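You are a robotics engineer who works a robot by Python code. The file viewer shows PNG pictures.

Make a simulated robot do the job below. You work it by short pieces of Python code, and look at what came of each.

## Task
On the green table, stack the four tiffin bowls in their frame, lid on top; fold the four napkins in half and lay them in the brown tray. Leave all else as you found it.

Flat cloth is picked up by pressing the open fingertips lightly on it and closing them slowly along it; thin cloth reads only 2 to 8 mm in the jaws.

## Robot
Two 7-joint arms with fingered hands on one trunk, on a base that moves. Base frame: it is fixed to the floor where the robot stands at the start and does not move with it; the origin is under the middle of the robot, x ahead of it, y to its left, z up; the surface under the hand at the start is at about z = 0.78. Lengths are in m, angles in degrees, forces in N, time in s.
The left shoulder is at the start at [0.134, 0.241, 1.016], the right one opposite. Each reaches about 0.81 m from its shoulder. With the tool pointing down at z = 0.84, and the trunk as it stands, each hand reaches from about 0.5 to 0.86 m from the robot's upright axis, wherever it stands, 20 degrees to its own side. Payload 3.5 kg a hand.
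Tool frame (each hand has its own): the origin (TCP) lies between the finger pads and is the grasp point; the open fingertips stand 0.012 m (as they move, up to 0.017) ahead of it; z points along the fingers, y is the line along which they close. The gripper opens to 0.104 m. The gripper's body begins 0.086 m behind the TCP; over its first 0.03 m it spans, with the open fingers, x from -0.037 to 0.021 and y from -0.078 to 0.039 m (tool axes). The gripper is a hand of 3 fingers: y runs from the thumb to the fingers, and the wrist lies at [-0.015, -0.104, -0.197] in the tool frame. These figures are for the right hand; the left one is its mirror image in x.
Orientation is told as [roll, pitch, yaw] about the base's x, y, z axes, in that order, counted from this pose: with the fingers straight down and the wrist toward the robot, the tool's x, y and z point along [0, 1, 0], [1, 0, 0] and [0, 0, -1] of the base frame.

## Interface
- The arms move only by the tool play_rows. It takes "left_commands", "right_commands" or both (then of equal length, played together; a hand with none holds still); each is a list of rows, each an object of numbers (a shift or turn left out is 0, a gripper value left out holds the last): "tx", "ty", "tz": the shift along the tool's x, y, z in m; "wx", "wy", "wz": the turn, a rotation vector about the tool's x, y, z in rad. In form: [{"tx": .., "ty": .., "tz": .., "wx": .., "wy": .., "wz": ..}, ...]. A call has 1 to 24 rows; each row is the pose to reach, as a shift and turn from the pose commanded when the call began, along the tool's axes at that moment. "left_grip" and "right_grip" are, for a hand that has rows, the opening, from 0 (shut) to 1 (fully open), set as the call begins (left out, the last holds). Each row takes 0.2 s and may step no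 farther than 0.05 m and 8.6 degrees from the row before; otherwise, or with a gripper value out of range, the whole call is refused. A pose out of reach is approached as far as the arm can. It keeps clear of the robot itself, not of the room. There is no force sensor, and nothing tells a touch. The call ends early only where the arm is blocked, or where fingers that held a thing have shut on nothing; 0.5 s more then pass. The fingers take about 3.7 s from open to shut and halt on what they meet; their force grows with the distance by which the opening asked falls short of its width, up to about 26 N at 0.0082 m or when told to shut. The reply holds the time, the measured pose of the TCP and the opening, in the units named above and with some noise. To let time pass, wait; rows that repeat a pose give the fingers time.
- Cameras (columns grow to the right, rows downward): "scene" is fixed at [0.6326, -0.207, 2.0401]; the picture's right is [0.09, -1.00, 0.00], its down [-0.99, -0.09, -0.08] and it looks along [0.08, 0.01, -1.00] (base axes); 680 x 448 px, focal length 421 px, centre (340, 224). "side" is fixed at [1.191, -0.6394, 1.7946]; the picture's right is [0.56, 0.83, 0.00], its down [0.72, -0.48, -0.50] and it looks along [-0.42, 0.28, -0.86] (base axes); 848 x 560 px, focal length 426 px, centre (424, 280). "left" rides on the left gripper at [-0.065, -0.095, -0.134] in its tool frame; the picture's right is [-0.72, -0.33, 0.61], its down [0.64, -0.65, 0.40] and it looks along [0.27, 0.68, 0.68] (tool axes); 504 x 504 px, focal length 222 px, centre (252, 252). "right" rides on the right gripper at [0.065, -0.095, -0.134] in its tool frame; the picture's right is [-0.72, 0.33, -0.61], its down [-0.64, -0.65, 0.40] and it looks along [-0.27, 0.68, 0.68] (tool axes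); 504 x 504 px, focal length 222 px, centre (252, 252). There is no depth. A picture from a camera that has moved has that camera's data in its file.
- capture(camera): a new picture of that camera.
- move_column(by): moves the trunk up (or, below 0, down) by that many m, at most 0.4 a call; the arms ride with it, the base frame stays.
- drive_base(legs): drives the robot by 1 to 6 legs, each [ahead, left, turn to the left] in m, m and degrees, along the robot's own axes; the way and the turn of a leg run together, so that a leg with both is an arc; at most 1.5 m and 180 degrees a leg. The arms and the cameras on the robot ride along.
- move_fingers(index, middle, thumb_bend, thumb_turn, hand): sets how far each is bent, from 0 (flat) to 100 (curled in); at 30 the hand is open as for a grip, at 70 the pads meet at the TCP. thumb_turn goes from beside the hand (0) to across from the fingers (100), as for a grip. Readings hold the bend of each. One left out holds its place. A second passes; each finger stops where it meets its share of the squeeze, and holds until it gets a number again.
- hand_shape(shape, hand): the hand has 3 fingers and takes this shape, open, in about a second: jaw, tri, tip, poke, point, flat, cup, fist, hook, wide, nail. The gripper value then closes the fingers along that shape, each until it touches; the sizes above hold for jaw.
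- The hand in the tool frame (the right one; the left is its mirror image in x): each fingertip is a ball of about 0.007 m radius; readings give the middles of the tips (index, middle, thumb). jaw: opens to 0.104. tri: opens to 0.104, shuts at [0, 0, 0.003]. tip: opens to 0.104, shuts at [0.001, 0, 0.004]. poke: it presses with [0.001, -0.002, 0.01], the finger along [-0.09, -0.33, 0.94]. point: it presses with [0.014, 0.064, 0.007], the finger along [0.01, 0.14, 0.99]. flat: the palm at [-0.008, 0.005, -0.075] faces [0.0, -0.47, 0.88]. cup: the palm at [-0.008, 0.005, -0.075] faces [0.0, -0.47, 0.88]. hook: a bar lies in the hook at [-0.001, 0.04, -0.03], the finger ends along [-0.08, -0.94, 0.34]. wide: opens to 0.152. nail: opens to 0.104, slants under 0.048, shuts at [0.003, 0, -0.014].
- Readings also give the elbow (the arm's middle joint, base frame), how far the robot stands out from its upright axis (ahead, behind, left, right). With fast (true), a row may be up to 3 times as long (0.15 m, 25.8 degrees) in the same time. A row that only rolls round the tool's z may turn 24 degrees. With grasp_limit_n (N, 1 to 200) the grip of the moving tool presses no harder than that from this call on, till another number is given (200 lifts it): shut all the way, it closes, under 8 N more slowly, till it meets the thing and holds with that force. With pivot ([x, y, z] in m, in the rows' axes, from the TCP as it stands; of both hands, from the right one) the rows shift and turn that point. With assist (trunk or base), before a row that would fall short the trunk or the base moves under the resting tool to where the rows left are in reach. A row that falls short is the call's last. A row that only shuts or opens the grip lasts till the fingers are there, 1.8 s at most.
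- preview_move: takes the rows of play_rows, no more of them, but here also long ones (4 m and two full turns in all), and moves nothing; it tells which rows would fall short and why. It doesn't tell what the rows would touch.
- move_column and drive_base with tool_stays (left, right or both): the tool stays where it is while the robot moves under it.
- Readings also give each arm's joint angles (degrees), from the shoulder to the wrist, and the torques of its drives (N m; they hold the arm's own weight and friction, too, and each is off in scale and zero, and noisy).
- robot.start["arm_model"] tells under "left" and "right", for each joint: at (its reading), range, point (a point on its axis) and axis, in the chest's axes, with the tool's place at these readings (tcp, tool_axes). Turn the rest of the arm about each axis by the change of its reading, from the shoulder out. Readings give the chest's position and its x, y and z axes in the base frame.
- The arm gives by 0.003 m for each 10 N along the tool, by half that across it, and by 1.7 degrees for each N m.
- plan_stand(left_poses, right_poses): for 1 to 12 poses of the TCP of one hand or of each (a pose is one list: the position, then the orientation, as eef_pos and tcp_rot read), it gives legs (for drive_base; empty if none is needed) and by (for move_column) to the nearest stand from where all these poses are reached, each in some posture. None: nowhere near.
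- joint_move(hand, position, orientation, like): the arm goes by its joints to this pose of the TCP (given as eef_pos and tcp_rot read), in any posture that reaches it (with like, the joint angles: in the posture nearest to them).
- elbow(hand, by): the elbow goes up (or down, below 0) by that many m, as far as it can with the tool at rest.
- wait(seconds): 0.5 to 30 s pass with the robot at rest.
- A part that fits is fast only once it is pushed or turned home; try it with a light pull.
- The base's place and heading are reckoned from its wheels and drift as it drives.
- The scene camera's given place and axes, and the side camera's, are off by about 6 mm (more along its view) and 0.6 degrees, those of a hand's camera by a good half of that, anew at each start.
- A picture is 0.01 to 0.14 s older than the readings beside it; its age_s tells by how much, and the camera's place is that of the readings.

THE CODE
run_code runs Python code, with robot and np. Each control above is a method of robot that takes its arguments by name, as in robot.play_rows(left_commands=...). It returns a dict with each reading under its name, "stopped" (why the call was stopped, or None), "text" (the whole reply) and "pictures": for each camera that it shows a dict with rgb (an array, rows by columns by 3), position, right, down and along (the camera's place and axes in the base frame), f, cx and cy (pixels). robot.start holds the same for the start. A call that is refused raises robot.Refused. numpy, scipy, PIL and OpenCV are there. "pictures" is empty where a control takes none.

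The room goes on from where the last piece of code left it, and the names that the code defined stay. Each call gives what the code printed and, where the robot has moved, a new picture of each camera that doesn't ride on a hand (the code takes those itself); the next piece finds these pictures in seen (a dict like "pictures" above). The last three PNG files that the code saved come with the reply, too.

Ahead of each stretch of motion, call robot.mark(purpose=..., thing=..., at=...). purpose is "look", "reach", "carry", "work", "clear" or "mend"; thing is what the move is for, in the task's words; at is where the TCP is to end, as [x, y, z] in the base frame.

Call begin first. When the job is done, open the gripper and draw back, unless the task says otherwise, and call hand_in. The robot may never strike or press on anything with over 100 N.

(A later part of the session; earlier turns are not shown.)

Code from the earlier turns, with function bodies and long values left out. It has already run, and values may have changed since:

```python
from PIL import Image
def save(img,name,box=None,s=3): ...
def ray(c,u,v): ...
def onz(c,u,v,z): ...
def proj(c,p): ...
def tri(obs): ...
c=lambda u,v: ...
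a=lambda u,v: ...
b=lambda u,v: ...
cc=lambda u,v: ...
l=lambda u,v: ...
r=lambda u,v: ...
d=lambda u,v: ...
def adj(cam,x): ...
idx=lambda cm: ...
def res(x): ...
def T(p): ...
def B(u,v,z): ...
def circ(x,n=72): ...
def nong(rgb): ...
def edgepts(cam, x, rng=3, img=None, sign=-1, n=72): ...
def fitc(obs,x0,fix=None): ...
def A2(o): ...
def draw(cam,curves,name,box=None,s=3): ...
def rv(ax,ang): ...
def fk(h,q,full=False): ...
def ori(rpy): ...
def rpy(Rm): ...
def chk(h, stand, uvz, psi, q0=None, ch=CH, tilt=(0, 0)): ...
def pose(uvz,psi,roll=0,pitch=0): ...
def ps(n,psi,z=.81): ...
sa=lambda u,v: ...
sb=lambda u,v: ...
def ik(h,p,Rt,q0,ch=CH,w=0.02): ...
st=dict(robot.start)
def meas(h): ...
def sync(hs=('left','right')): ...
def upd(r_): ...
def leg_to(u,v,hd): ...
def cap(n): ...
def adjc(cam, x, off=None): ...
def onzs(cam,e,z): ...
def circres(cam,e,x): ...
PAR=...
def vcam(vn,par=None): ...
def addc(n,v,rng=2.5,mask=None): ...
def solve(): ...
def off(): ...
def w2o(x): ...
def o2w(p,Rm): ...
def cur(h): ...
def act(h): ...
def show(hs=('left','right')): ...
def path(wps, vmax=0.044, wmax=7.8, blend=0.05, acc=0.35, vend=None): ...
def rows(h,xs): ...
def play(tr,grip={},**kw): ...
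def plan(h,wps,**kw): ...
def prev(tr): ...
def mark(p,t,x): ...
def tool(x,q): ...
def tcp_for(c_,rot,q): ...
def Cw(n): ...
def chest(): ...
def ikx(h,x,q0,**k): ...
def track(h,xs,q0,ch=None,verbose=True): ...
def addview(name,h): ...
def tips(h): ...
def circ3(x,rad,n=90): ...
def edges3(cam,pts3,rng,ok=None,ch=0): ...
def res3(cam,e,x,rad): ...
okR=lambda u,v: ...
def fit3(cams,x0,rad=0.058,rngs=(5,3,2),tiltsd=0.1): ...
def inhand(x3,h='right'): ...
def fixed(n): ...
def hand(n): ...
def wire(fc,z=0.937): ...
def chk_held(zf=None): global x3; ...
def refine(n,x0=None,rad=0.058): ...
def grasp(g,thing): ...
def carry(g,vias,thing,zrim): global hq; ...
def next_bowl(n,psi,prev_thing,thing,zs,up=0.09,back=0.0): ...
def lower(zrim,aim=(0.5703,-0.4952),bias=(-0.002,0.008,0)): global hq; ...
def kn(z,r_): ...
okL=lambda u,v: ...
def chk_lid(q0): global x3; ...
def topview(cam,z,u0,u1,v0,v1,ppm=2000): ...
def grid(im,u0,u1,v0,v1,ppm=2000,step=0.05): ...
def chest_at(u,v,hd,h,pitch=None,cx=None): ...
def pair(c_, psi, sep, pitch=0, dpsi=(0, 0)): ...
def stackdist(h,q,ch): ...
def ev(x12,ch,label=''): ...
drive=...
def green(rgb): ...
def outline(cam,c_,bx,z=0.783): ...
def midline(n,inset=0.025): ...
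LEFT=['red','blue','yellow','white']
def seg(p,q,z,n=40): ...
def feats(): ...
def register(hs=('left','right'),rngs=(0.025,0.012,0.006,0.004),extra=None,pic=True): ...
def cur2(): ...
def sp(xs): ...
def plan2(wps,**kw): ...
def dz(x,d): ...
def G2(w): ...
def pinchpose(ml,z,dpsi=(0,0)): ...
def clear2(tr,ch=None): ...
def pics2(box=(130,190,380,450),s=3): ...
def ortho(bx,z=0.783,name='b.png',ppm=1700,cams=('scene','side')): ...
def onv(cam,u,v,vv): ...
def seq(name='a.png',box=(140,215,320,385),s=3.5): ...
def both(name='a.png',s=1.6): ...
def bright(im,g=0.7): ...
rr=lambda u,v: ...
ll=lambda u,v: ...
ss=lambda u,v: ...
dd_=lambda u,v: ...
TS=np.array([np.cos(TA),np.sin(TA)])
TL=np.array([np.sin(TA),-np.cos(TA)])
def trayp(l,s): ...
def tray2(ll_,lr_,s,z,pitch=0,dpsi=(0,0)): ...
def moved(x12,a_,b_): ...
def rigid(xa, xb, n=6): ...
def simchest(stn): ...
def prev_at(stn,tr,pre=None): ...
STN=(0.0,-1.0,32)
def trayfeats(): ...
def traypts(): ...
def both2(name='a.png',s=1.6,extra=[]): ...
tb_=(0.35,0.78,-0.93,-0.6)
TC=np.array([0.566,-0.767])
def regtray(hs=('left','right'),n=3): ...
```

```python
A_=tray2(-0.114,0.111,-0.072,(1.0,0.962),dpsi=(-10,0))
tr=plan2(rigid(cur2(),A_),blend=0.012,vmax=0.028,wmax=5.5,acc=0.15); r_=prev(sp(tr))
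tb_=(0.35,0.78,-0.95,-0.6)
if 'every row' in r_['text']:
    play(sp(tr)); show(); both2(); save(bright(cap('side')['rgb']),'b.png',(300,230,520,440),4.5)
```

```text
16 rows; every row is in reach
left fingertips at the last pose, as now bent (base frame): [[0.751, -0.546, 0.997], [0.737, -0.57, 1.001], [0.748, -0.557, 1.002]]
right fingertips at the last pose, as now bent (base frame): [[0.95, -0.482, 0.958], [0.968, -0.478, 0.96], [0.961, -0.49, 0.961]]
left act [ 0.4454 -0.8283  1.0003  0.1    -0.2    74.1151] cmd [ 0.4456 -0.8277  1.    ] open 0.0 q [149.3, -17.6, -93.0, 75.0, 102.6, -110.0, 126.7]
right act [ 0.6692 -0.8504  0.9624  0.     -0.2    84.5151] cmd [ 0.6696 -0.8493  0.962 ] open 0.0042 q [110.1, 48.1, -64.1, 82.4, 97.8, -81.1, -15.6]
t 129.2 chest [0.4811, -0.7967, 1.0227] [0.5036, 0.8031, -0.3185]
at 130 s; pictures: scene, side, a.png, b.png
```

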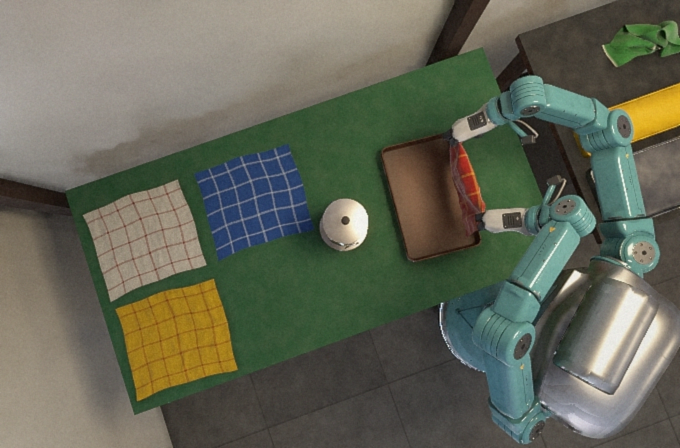

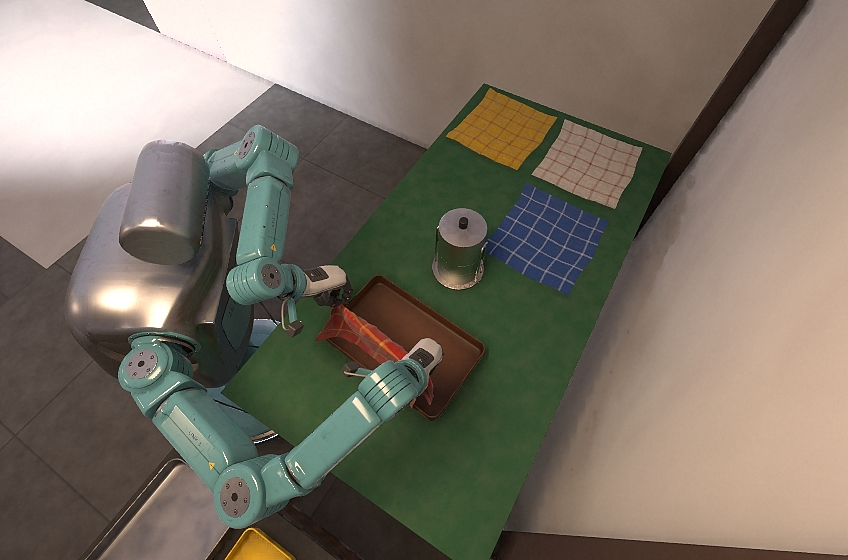

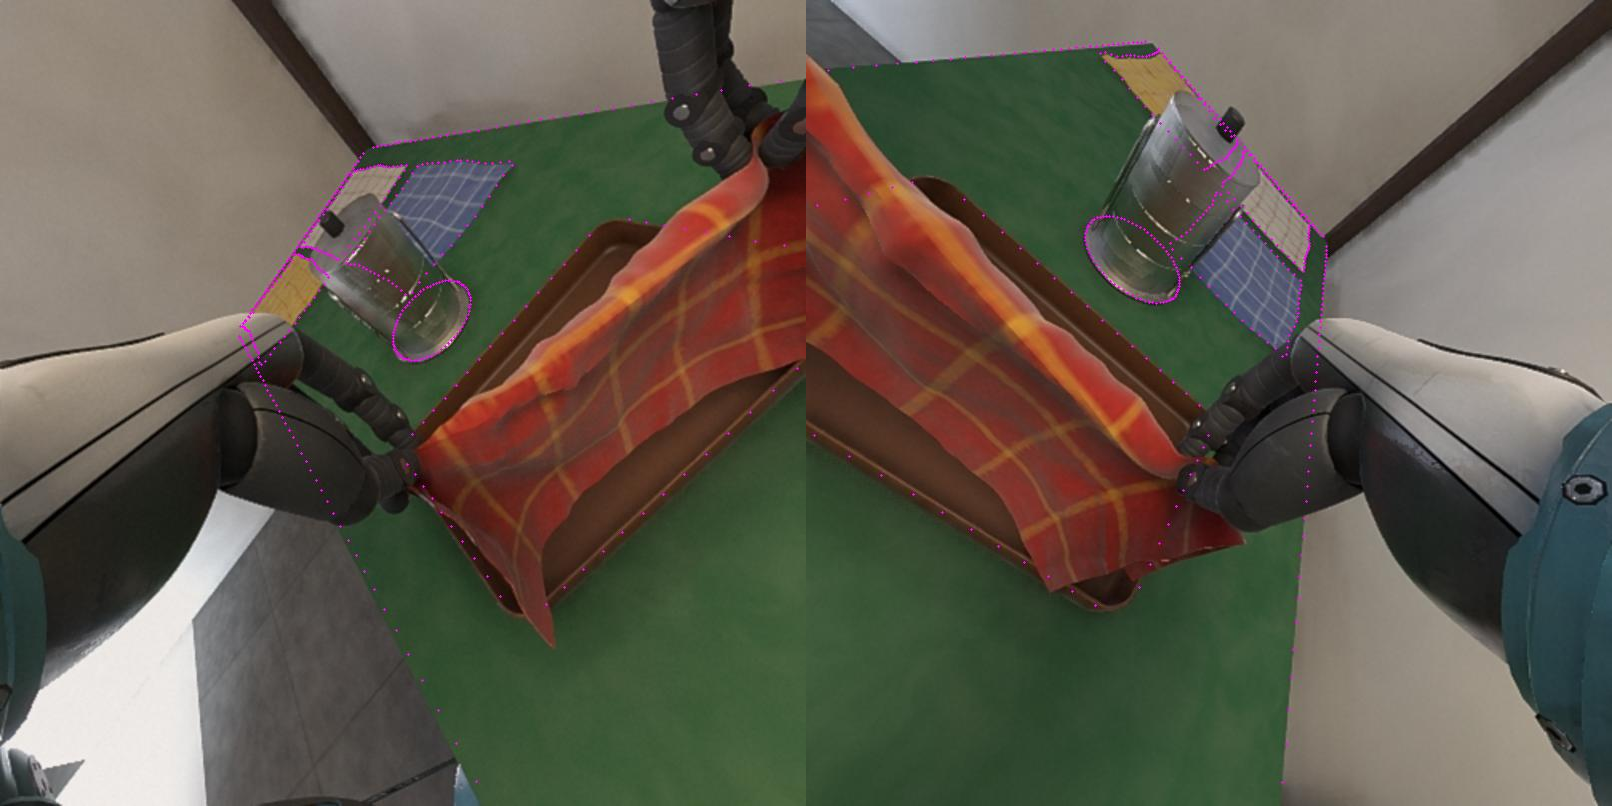

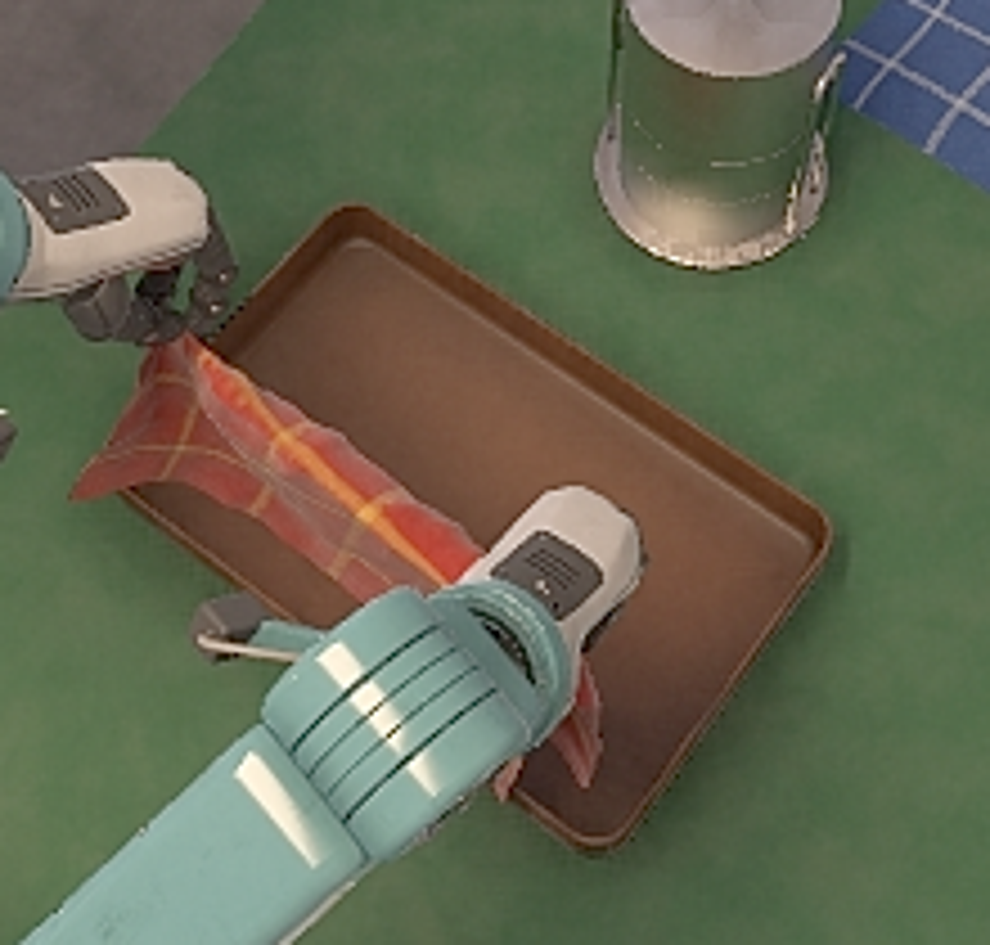

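```python
DP=(-10,0)
wp=[tray2(-0.114,0.111,(-0.06,-0.06),(0.925,0.893),dpsi=DP),tray2(-0.114,0.111,(-0.002,-0.006),(0.888,0.862),pitch=(2,6),dpsi=DP),
    tray2(-0.114,0.111,(0.04,0.022),(0.845,0.824),pitch=(4,15),dpsi=DP),tray2(-0.114,0.111,(0.056,0.034),(0.816,0.805),pitch=(5,20),dpsi=DP)]
tr=plan2(wp,blend=0.03,vmax=0.016,acc=0.2); r_=prev(sp(tr))
def trayview(name='c.png',z=0.788):
    ortho(tb_,z=z,name=name,ppm=2000)
if 'every row' in r_['text']:
    play(sp(tr)); show(); both(); save(bright(cap('side')['rgb']),'b.png',(300,230,520,440),4.5); trayview()
```

```text
20 rows; every row is in reach
left fingertips at the last pose, as now bent (base frame): [[0.71, -0.426, 0.812], [0.695, -0.449, 0.817], [0.706, -0.436, 0.817]]
right fingertips at the last pose, as now bent (base frame): [[0.916, -0.383, 0.799], [0.934, -0.378, 0.801], [0.926, -0.39, 0.805]]
left act [ 0.4578 -0.7001  0.8162  0.1     4.8    74.3151] cmd [ 0.4579 -0.7003  0.816 ] open 0.0 q [123.4, 2.2, -105.0, 94.9, 79.9, -96.2, 131.8]
right act [ 0.6796 -0.745   0.8053 -0.2    19.9    84.5151] cmd [ 0.6797 -0.7438  0.805 ] open 0.0034 q [104.9, 16.1, -77.6, 45.0, 86.1, -79.7, -23.6]
t 134.0 chest [0.4809, -0.797, 1.0234] [0.5038, 0.8033, -0.3176]
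at 134 s; pictures: scene, side, a.png, b.png, c.png
```

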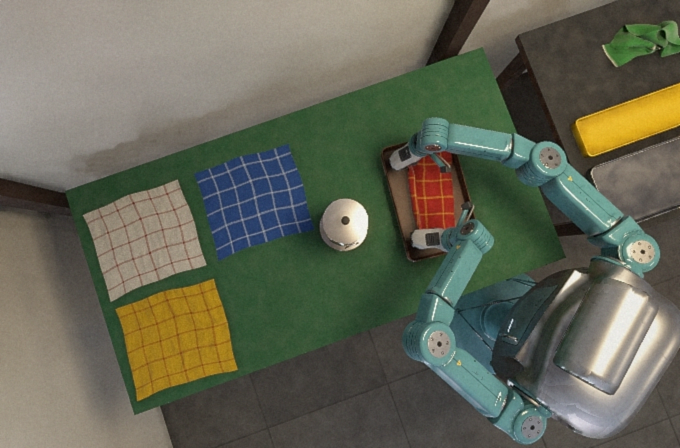

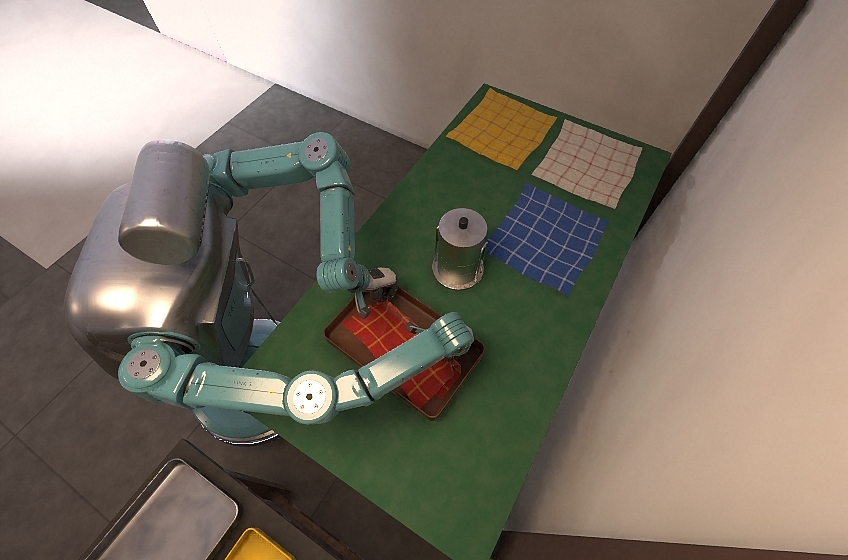

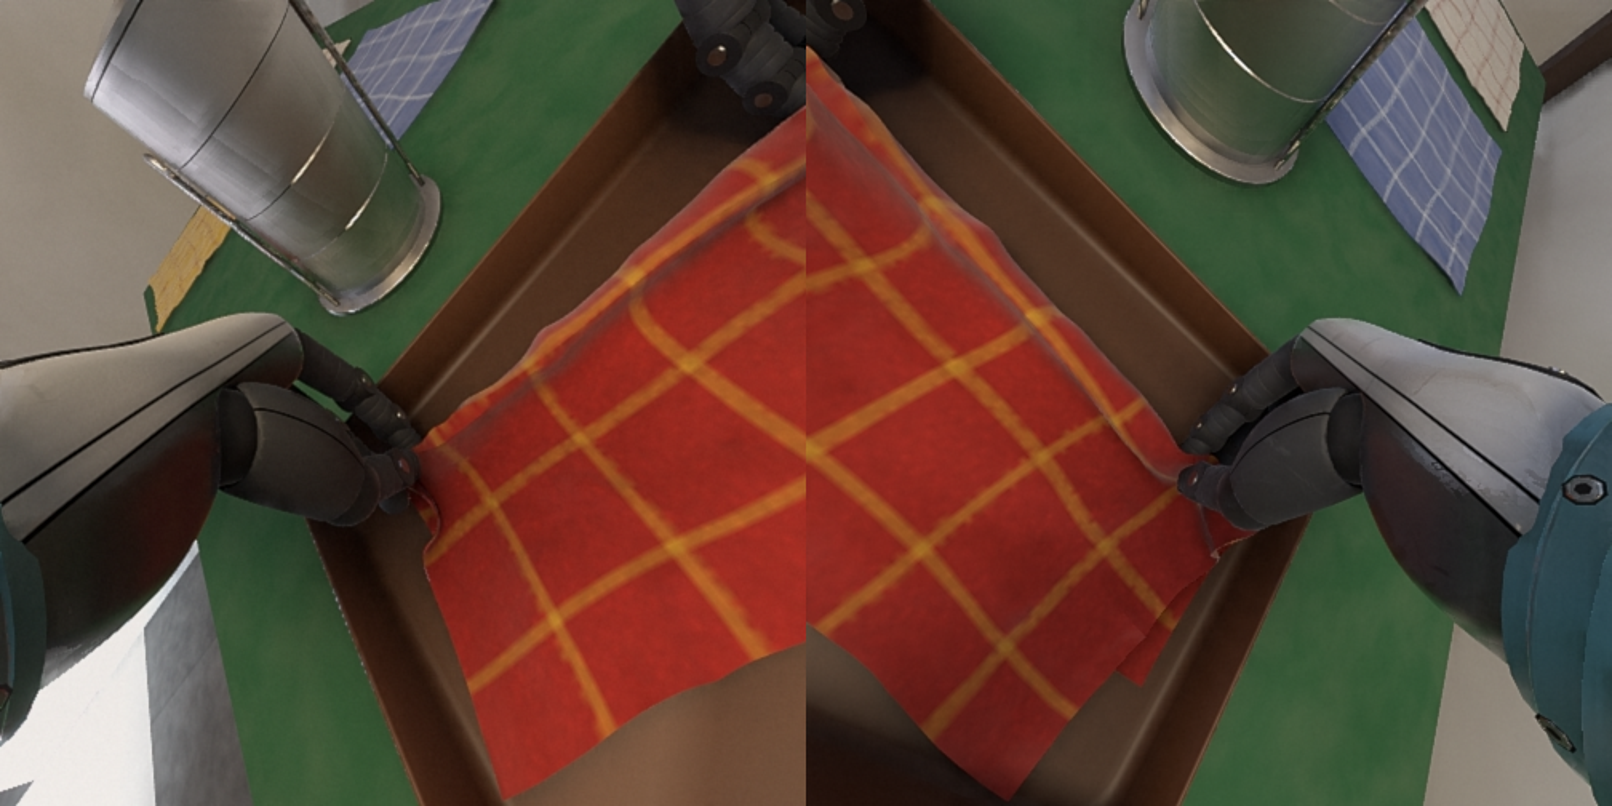

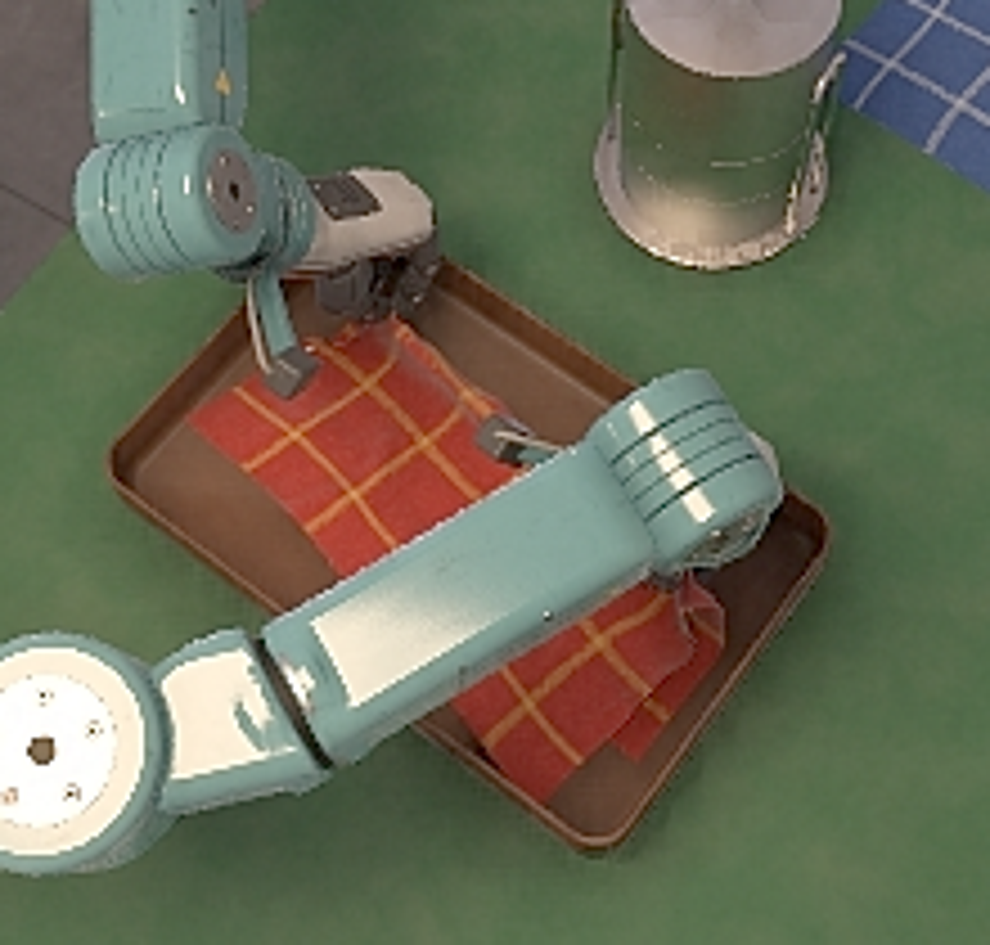

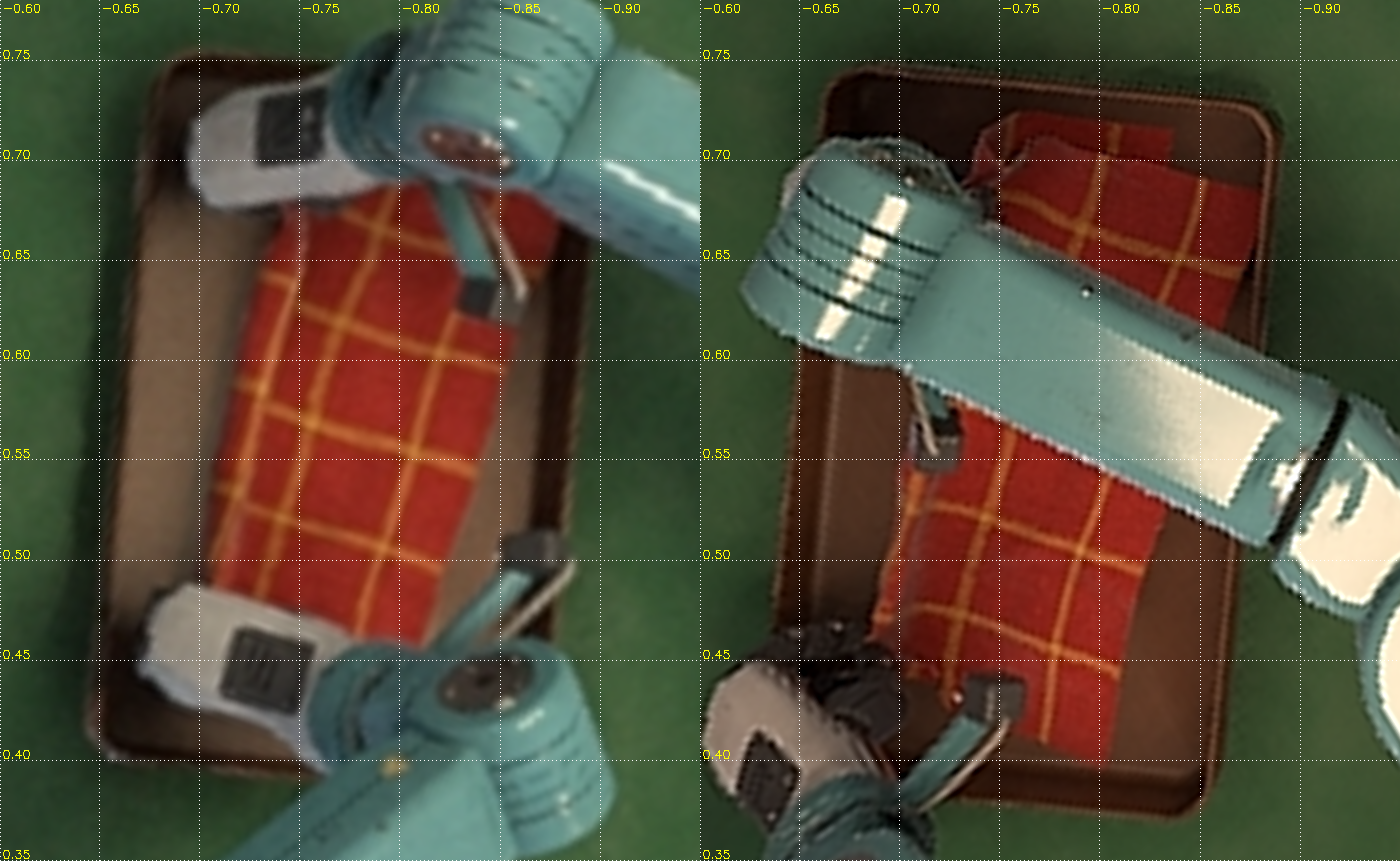

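```python
TH_=np.array([0,-0.033,0.003])   # thumb tip at 0.05 opening
t0=np.array([0.664,-0.797,0.812])
c0=cur('right'); x1=c0+[0,0.004,0.012,0,-8,0]; x2=tcp_for(t0,[0,-18,75],TH_)
mark('mend','red napkin',x2)
tr=np.vstack([[c0+(x1-c0)*t for t in(0,0.05,0.15,0.35,0.65,1)],path([x1,(x1+x2)/2+[0,0,0.012,0,0,0],x2],wmax=6,vmax=0.015)])
r_=prev({'right':tr})
if 'every row' in r_['text']:
    play({'right':tr},grip={'right':0.05/0.152}); show(['right']); both(); save(bright(cap('side')['rgb']),'b.png',(300,230,520,440),4.5); ortho(tb_,z=0.787,name='c.png',ppm=2000,cams=('left','right'))
```

```text
14 rows; every row is in reach
right fingertips at the last pose, as now bent (base frame): [[0.92, -0.404, 0.824], [0.937, -0.403, 0.826], [0.929, -0.414, 0.823]]
right act [  0.6716  -0.7686   0.8258   0.1    -18.2     74.9151] cmd [ 0.6719 -0.7676  0.8251] open 0.0502 q [88.3, 49.5, -67.8, 93.7, 78.3, -42.0, -1.1]
t 138.2 chest [0.4809, -0.797, 1.0232] [0.5037, 0.8033, -0.3178]
at 138 s; pictures: scene, side, a.png, b.png, c.png
```

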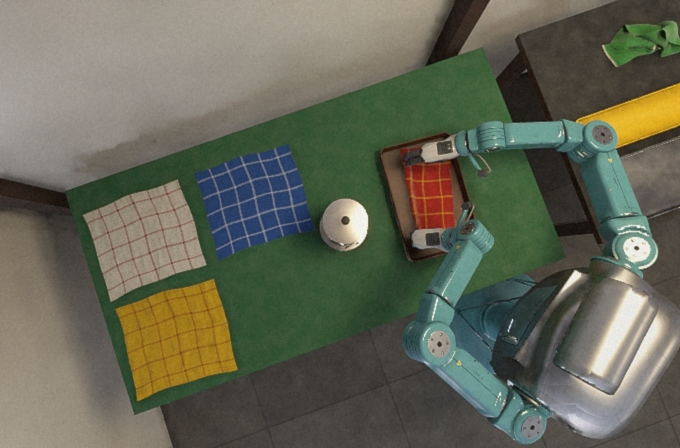

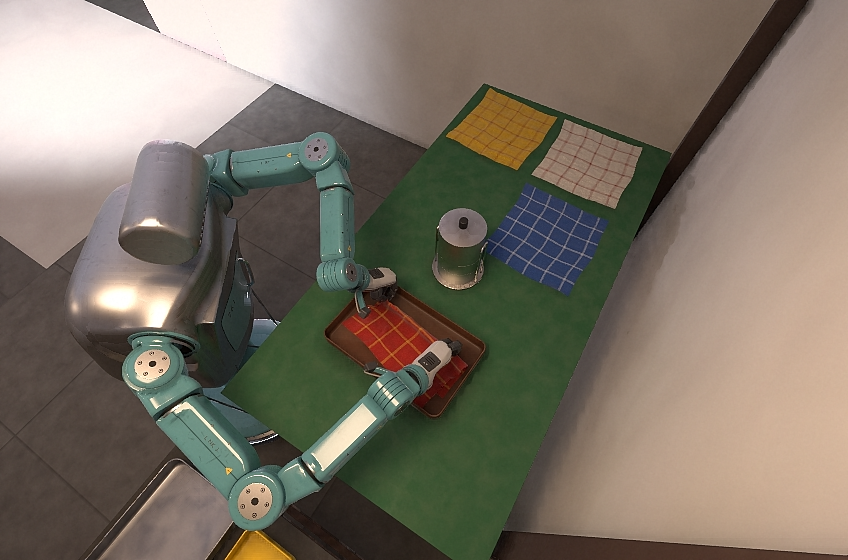

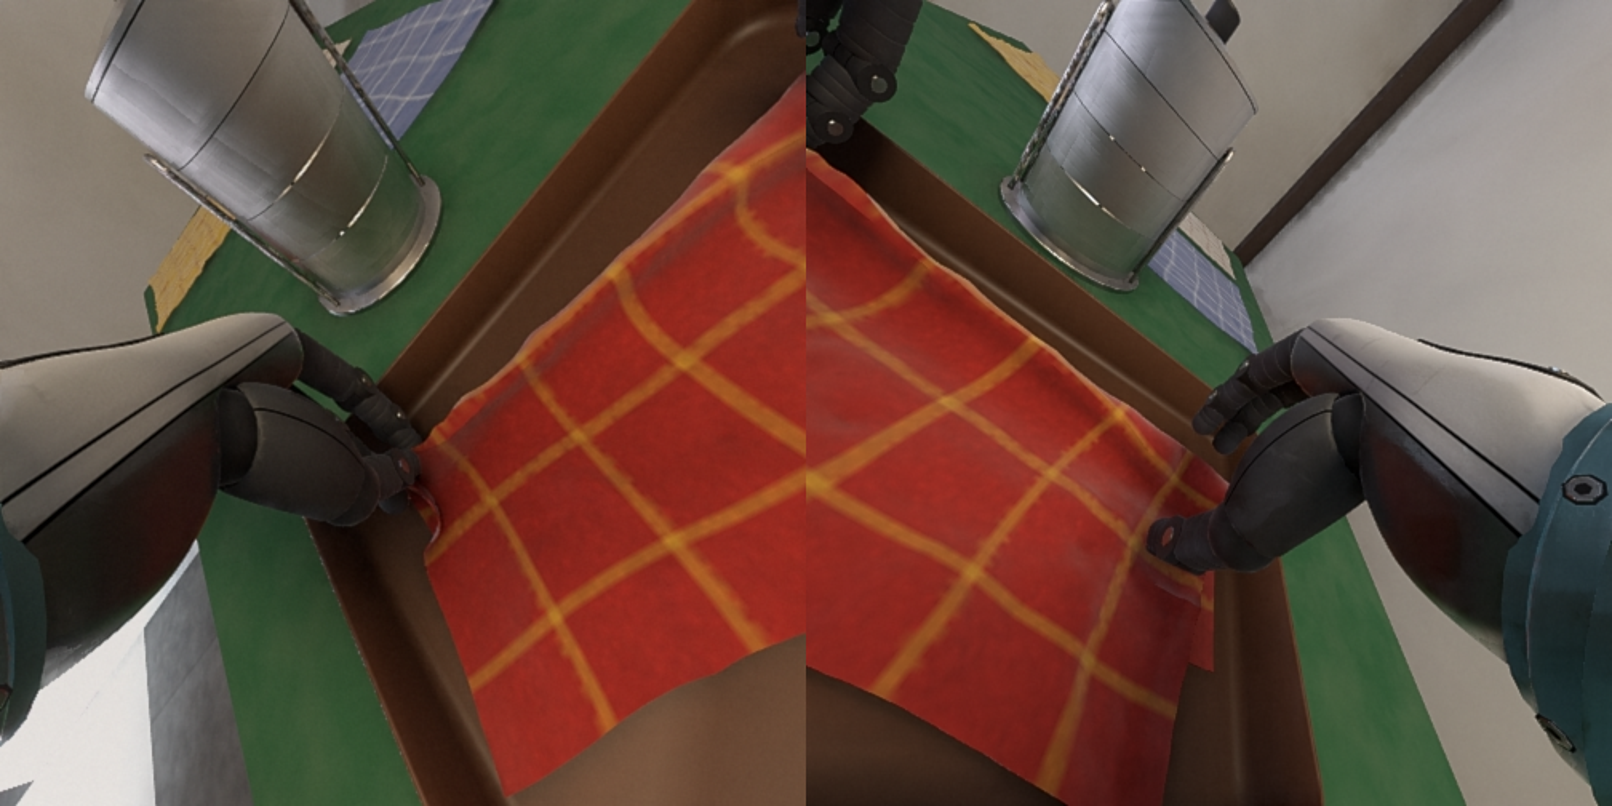

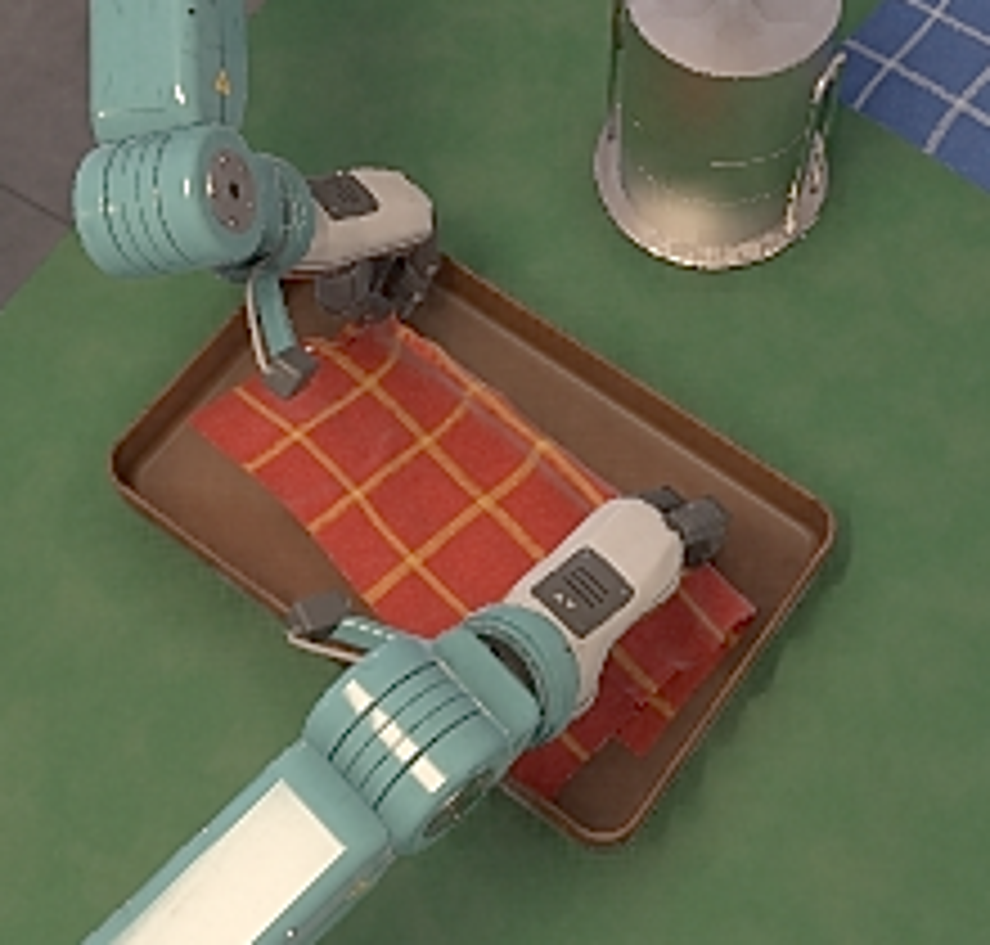

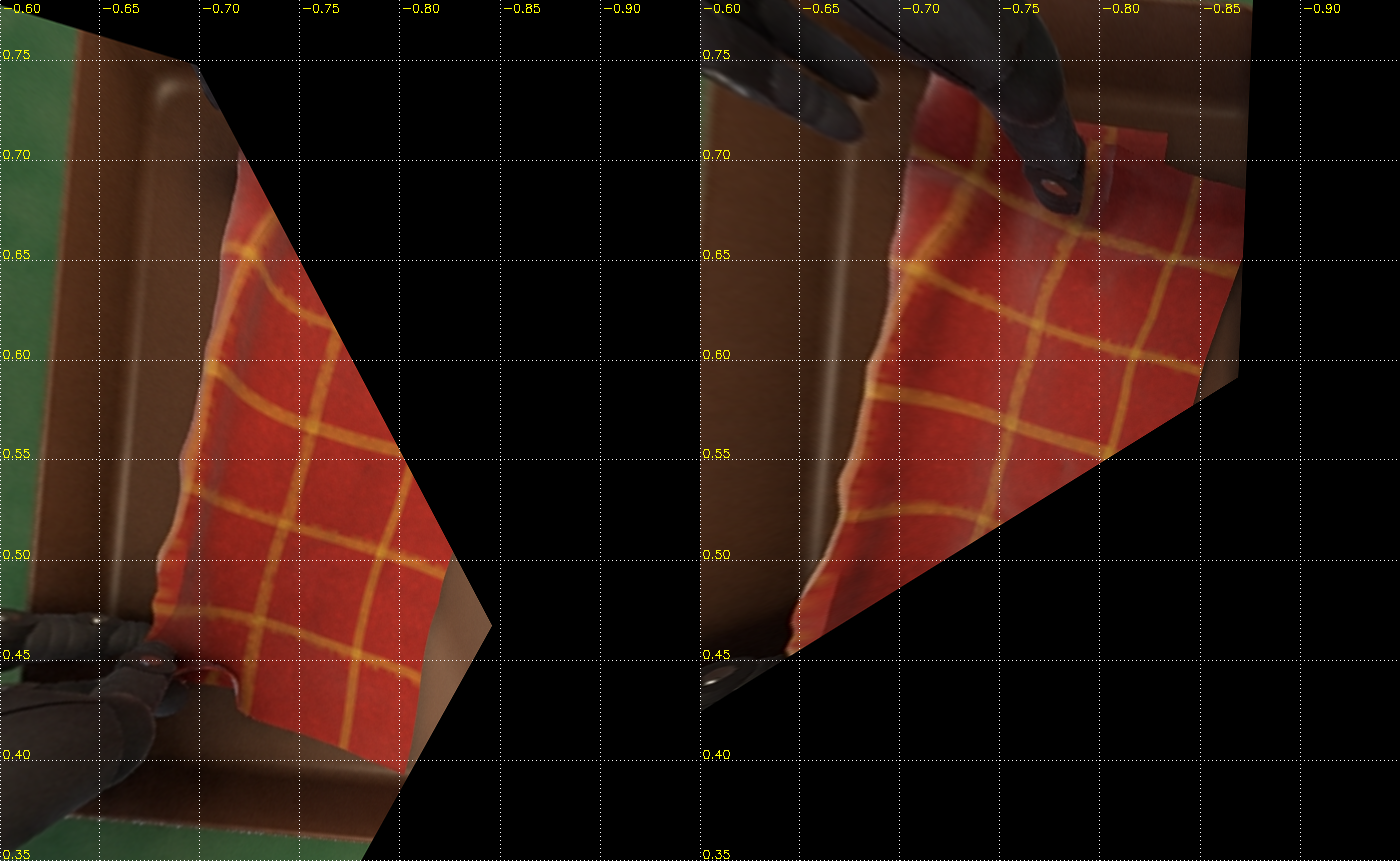

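```python
def dfl(h): return np.round((act(h)-cur(h))[:3]*1000,1)
print(dfl('right'),st['right_joint torques'],st['right_fingertips'])
t1=np.array([0.664,-0.792,0.7955]); x=tcp_for(t1,[0,-18,75],TH_)
play({'right':plan('right',[x],vmax=0.005)}); print(dfl('right'),st['right_joint torques'],tool(act('right'),st['right_fingertips'][2]))
SEQ=[cap('right')['rgb']]; seq(box=(100,240,330,504),s=3)
```

```text
[-0.3 -1.   0.7] [8.86, 1.77, 9.68, 2.59, 0.01, 1.09, 0.07] [[0.0058, 0.0325, 0.004], [-0.0109, 0.0323, 0.0045], [-0.0001, -0.0333, 0.0024]]
[ 0.7 -0.8  0.5] [8.88, 1.31, 9.18, 2.33, -0.14, 1.11, 0.12] [ 0.6646 -0.7932  0.7965]
at 140 s; pictures: scene, side, a.png
```

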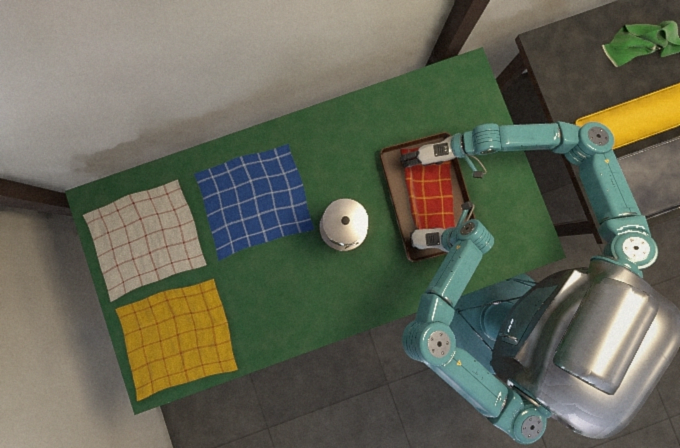

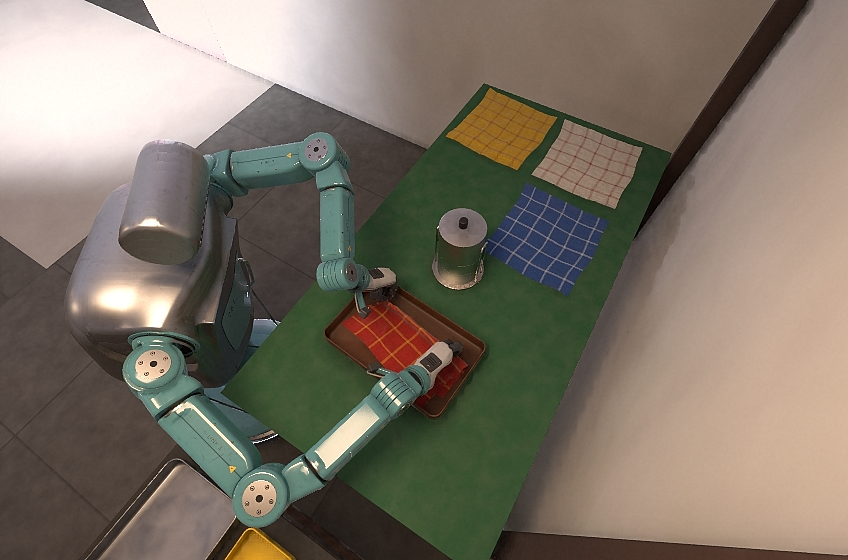

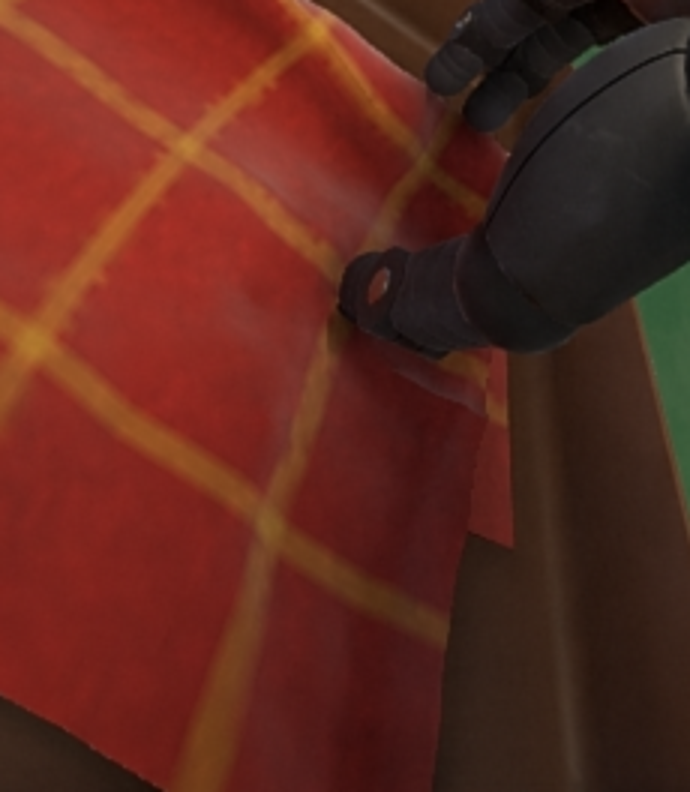

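```python
x=cur('right')+[0,0,-0.002,0,0,0]
play({'right':[x]}); print(dfl('right'),st['right_joint torques'])
d0=dfl('right')[2]
if d0>0.9:
    play({'right':plan('right',[x+[0.005,0.014,0,0,0,0]],vmax=0.004)}); print(dfl('right'),st['right_joint torques'])
SEQ.append(cap('right')['rgb']); seq(box=(100,240,330,504),s=3); ortho(tb_,z=0.787,name='c.png',ppm=2000,cams=('side','right'))
```

```text
[ 0.7 -0.8  0.7] [9.04, 1.22, 8.93, 2.14, -0.08, 0.87, 0.12]
at 140 s; pictures: scene, side, a.png, c.png
```

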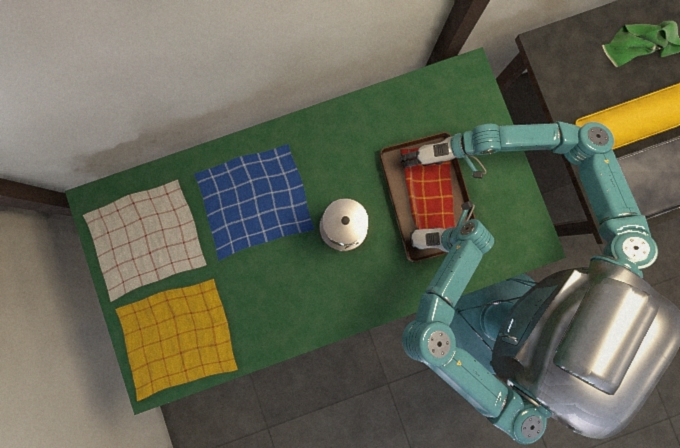

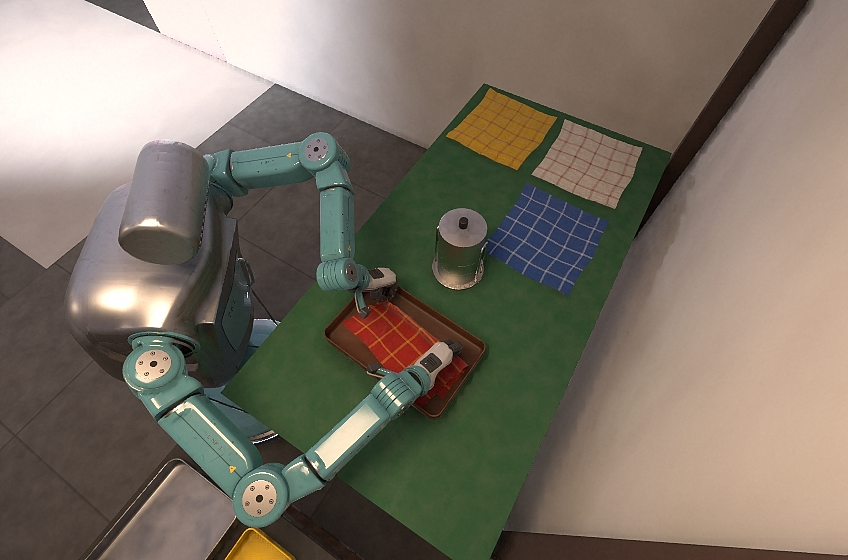

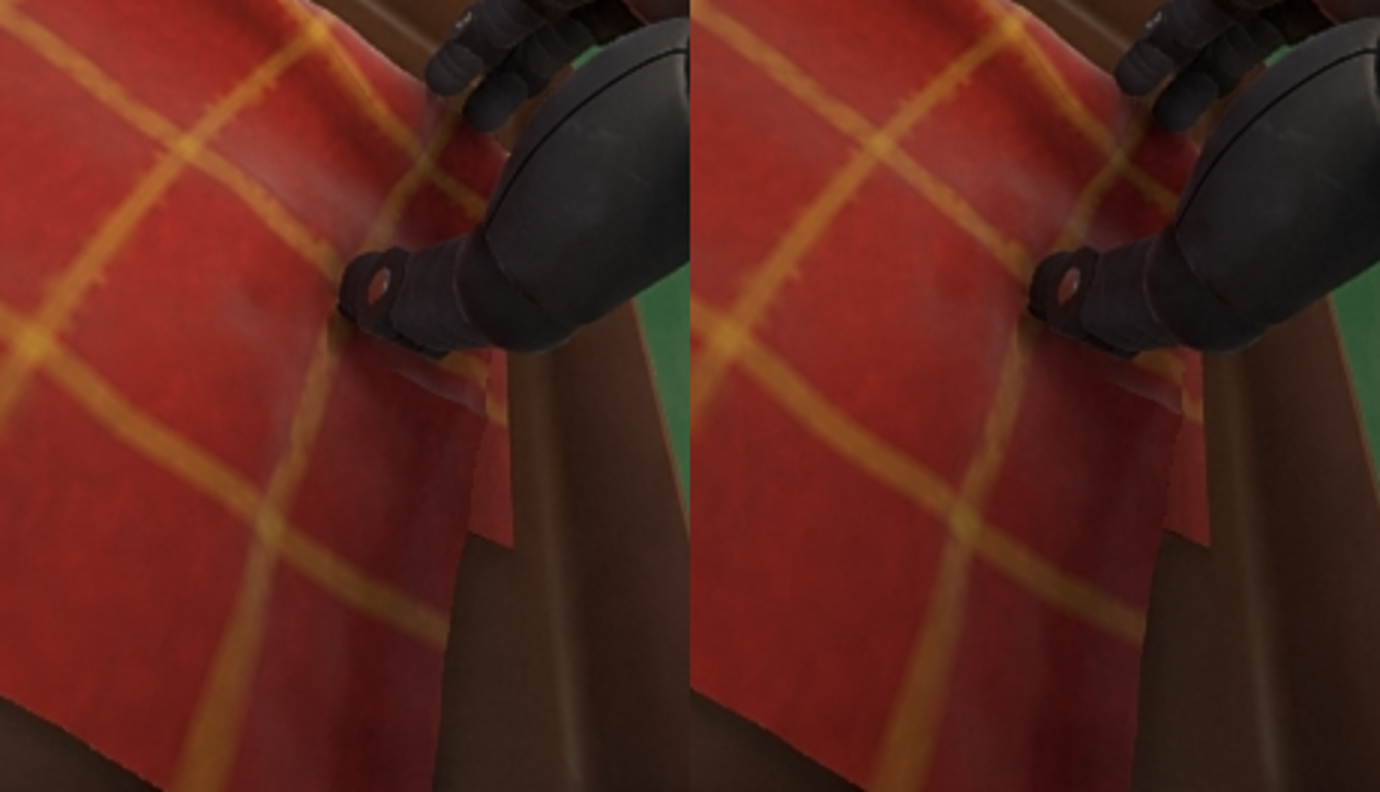

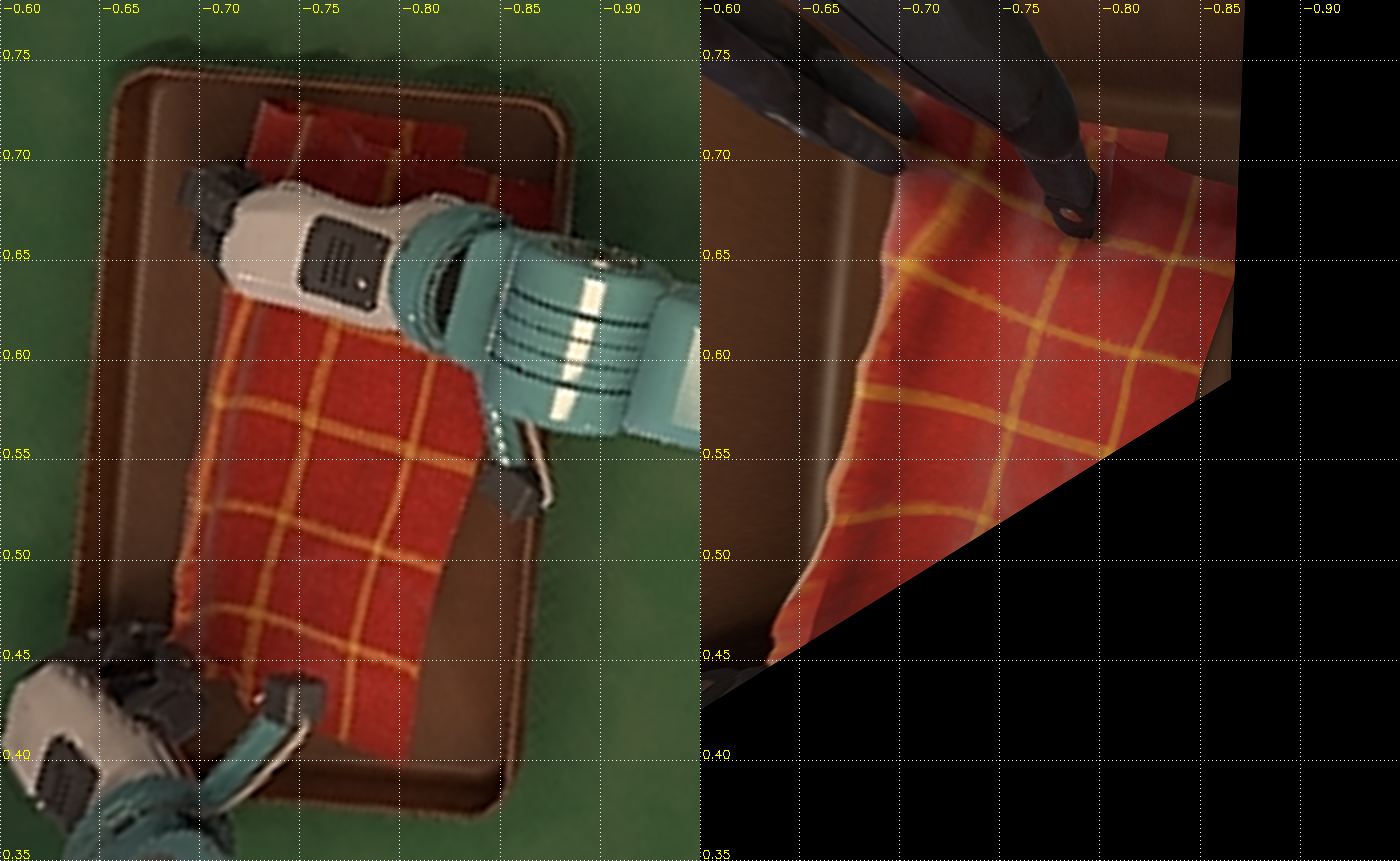

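```python
x=cur('right')
play({'right':np.vstack([x+[0,0,-0.0007,0,0,0],path([x+[0,0,-0.0007,0,0,0],x+[0.005,0.014,-0.0007,0,0,0]],vmax=0.004)])}); print(dfl('right'),st['right_joint torques'])
SEQ=SEQ[-1:]+[cap('right')['rgb']]; seq(box=(100,240,330,504),s=3); ortho(tb_,z=0.787,name='c.png',ppm=2000,cams=('side','right'))
```

```text
[-0.2 -0.8  0.9] [9.0, 0.78, 7.71, 1.74, -0.15, 0.62, 0.11]
at 142 s; pictures: scene, side, a.png, c.png
```

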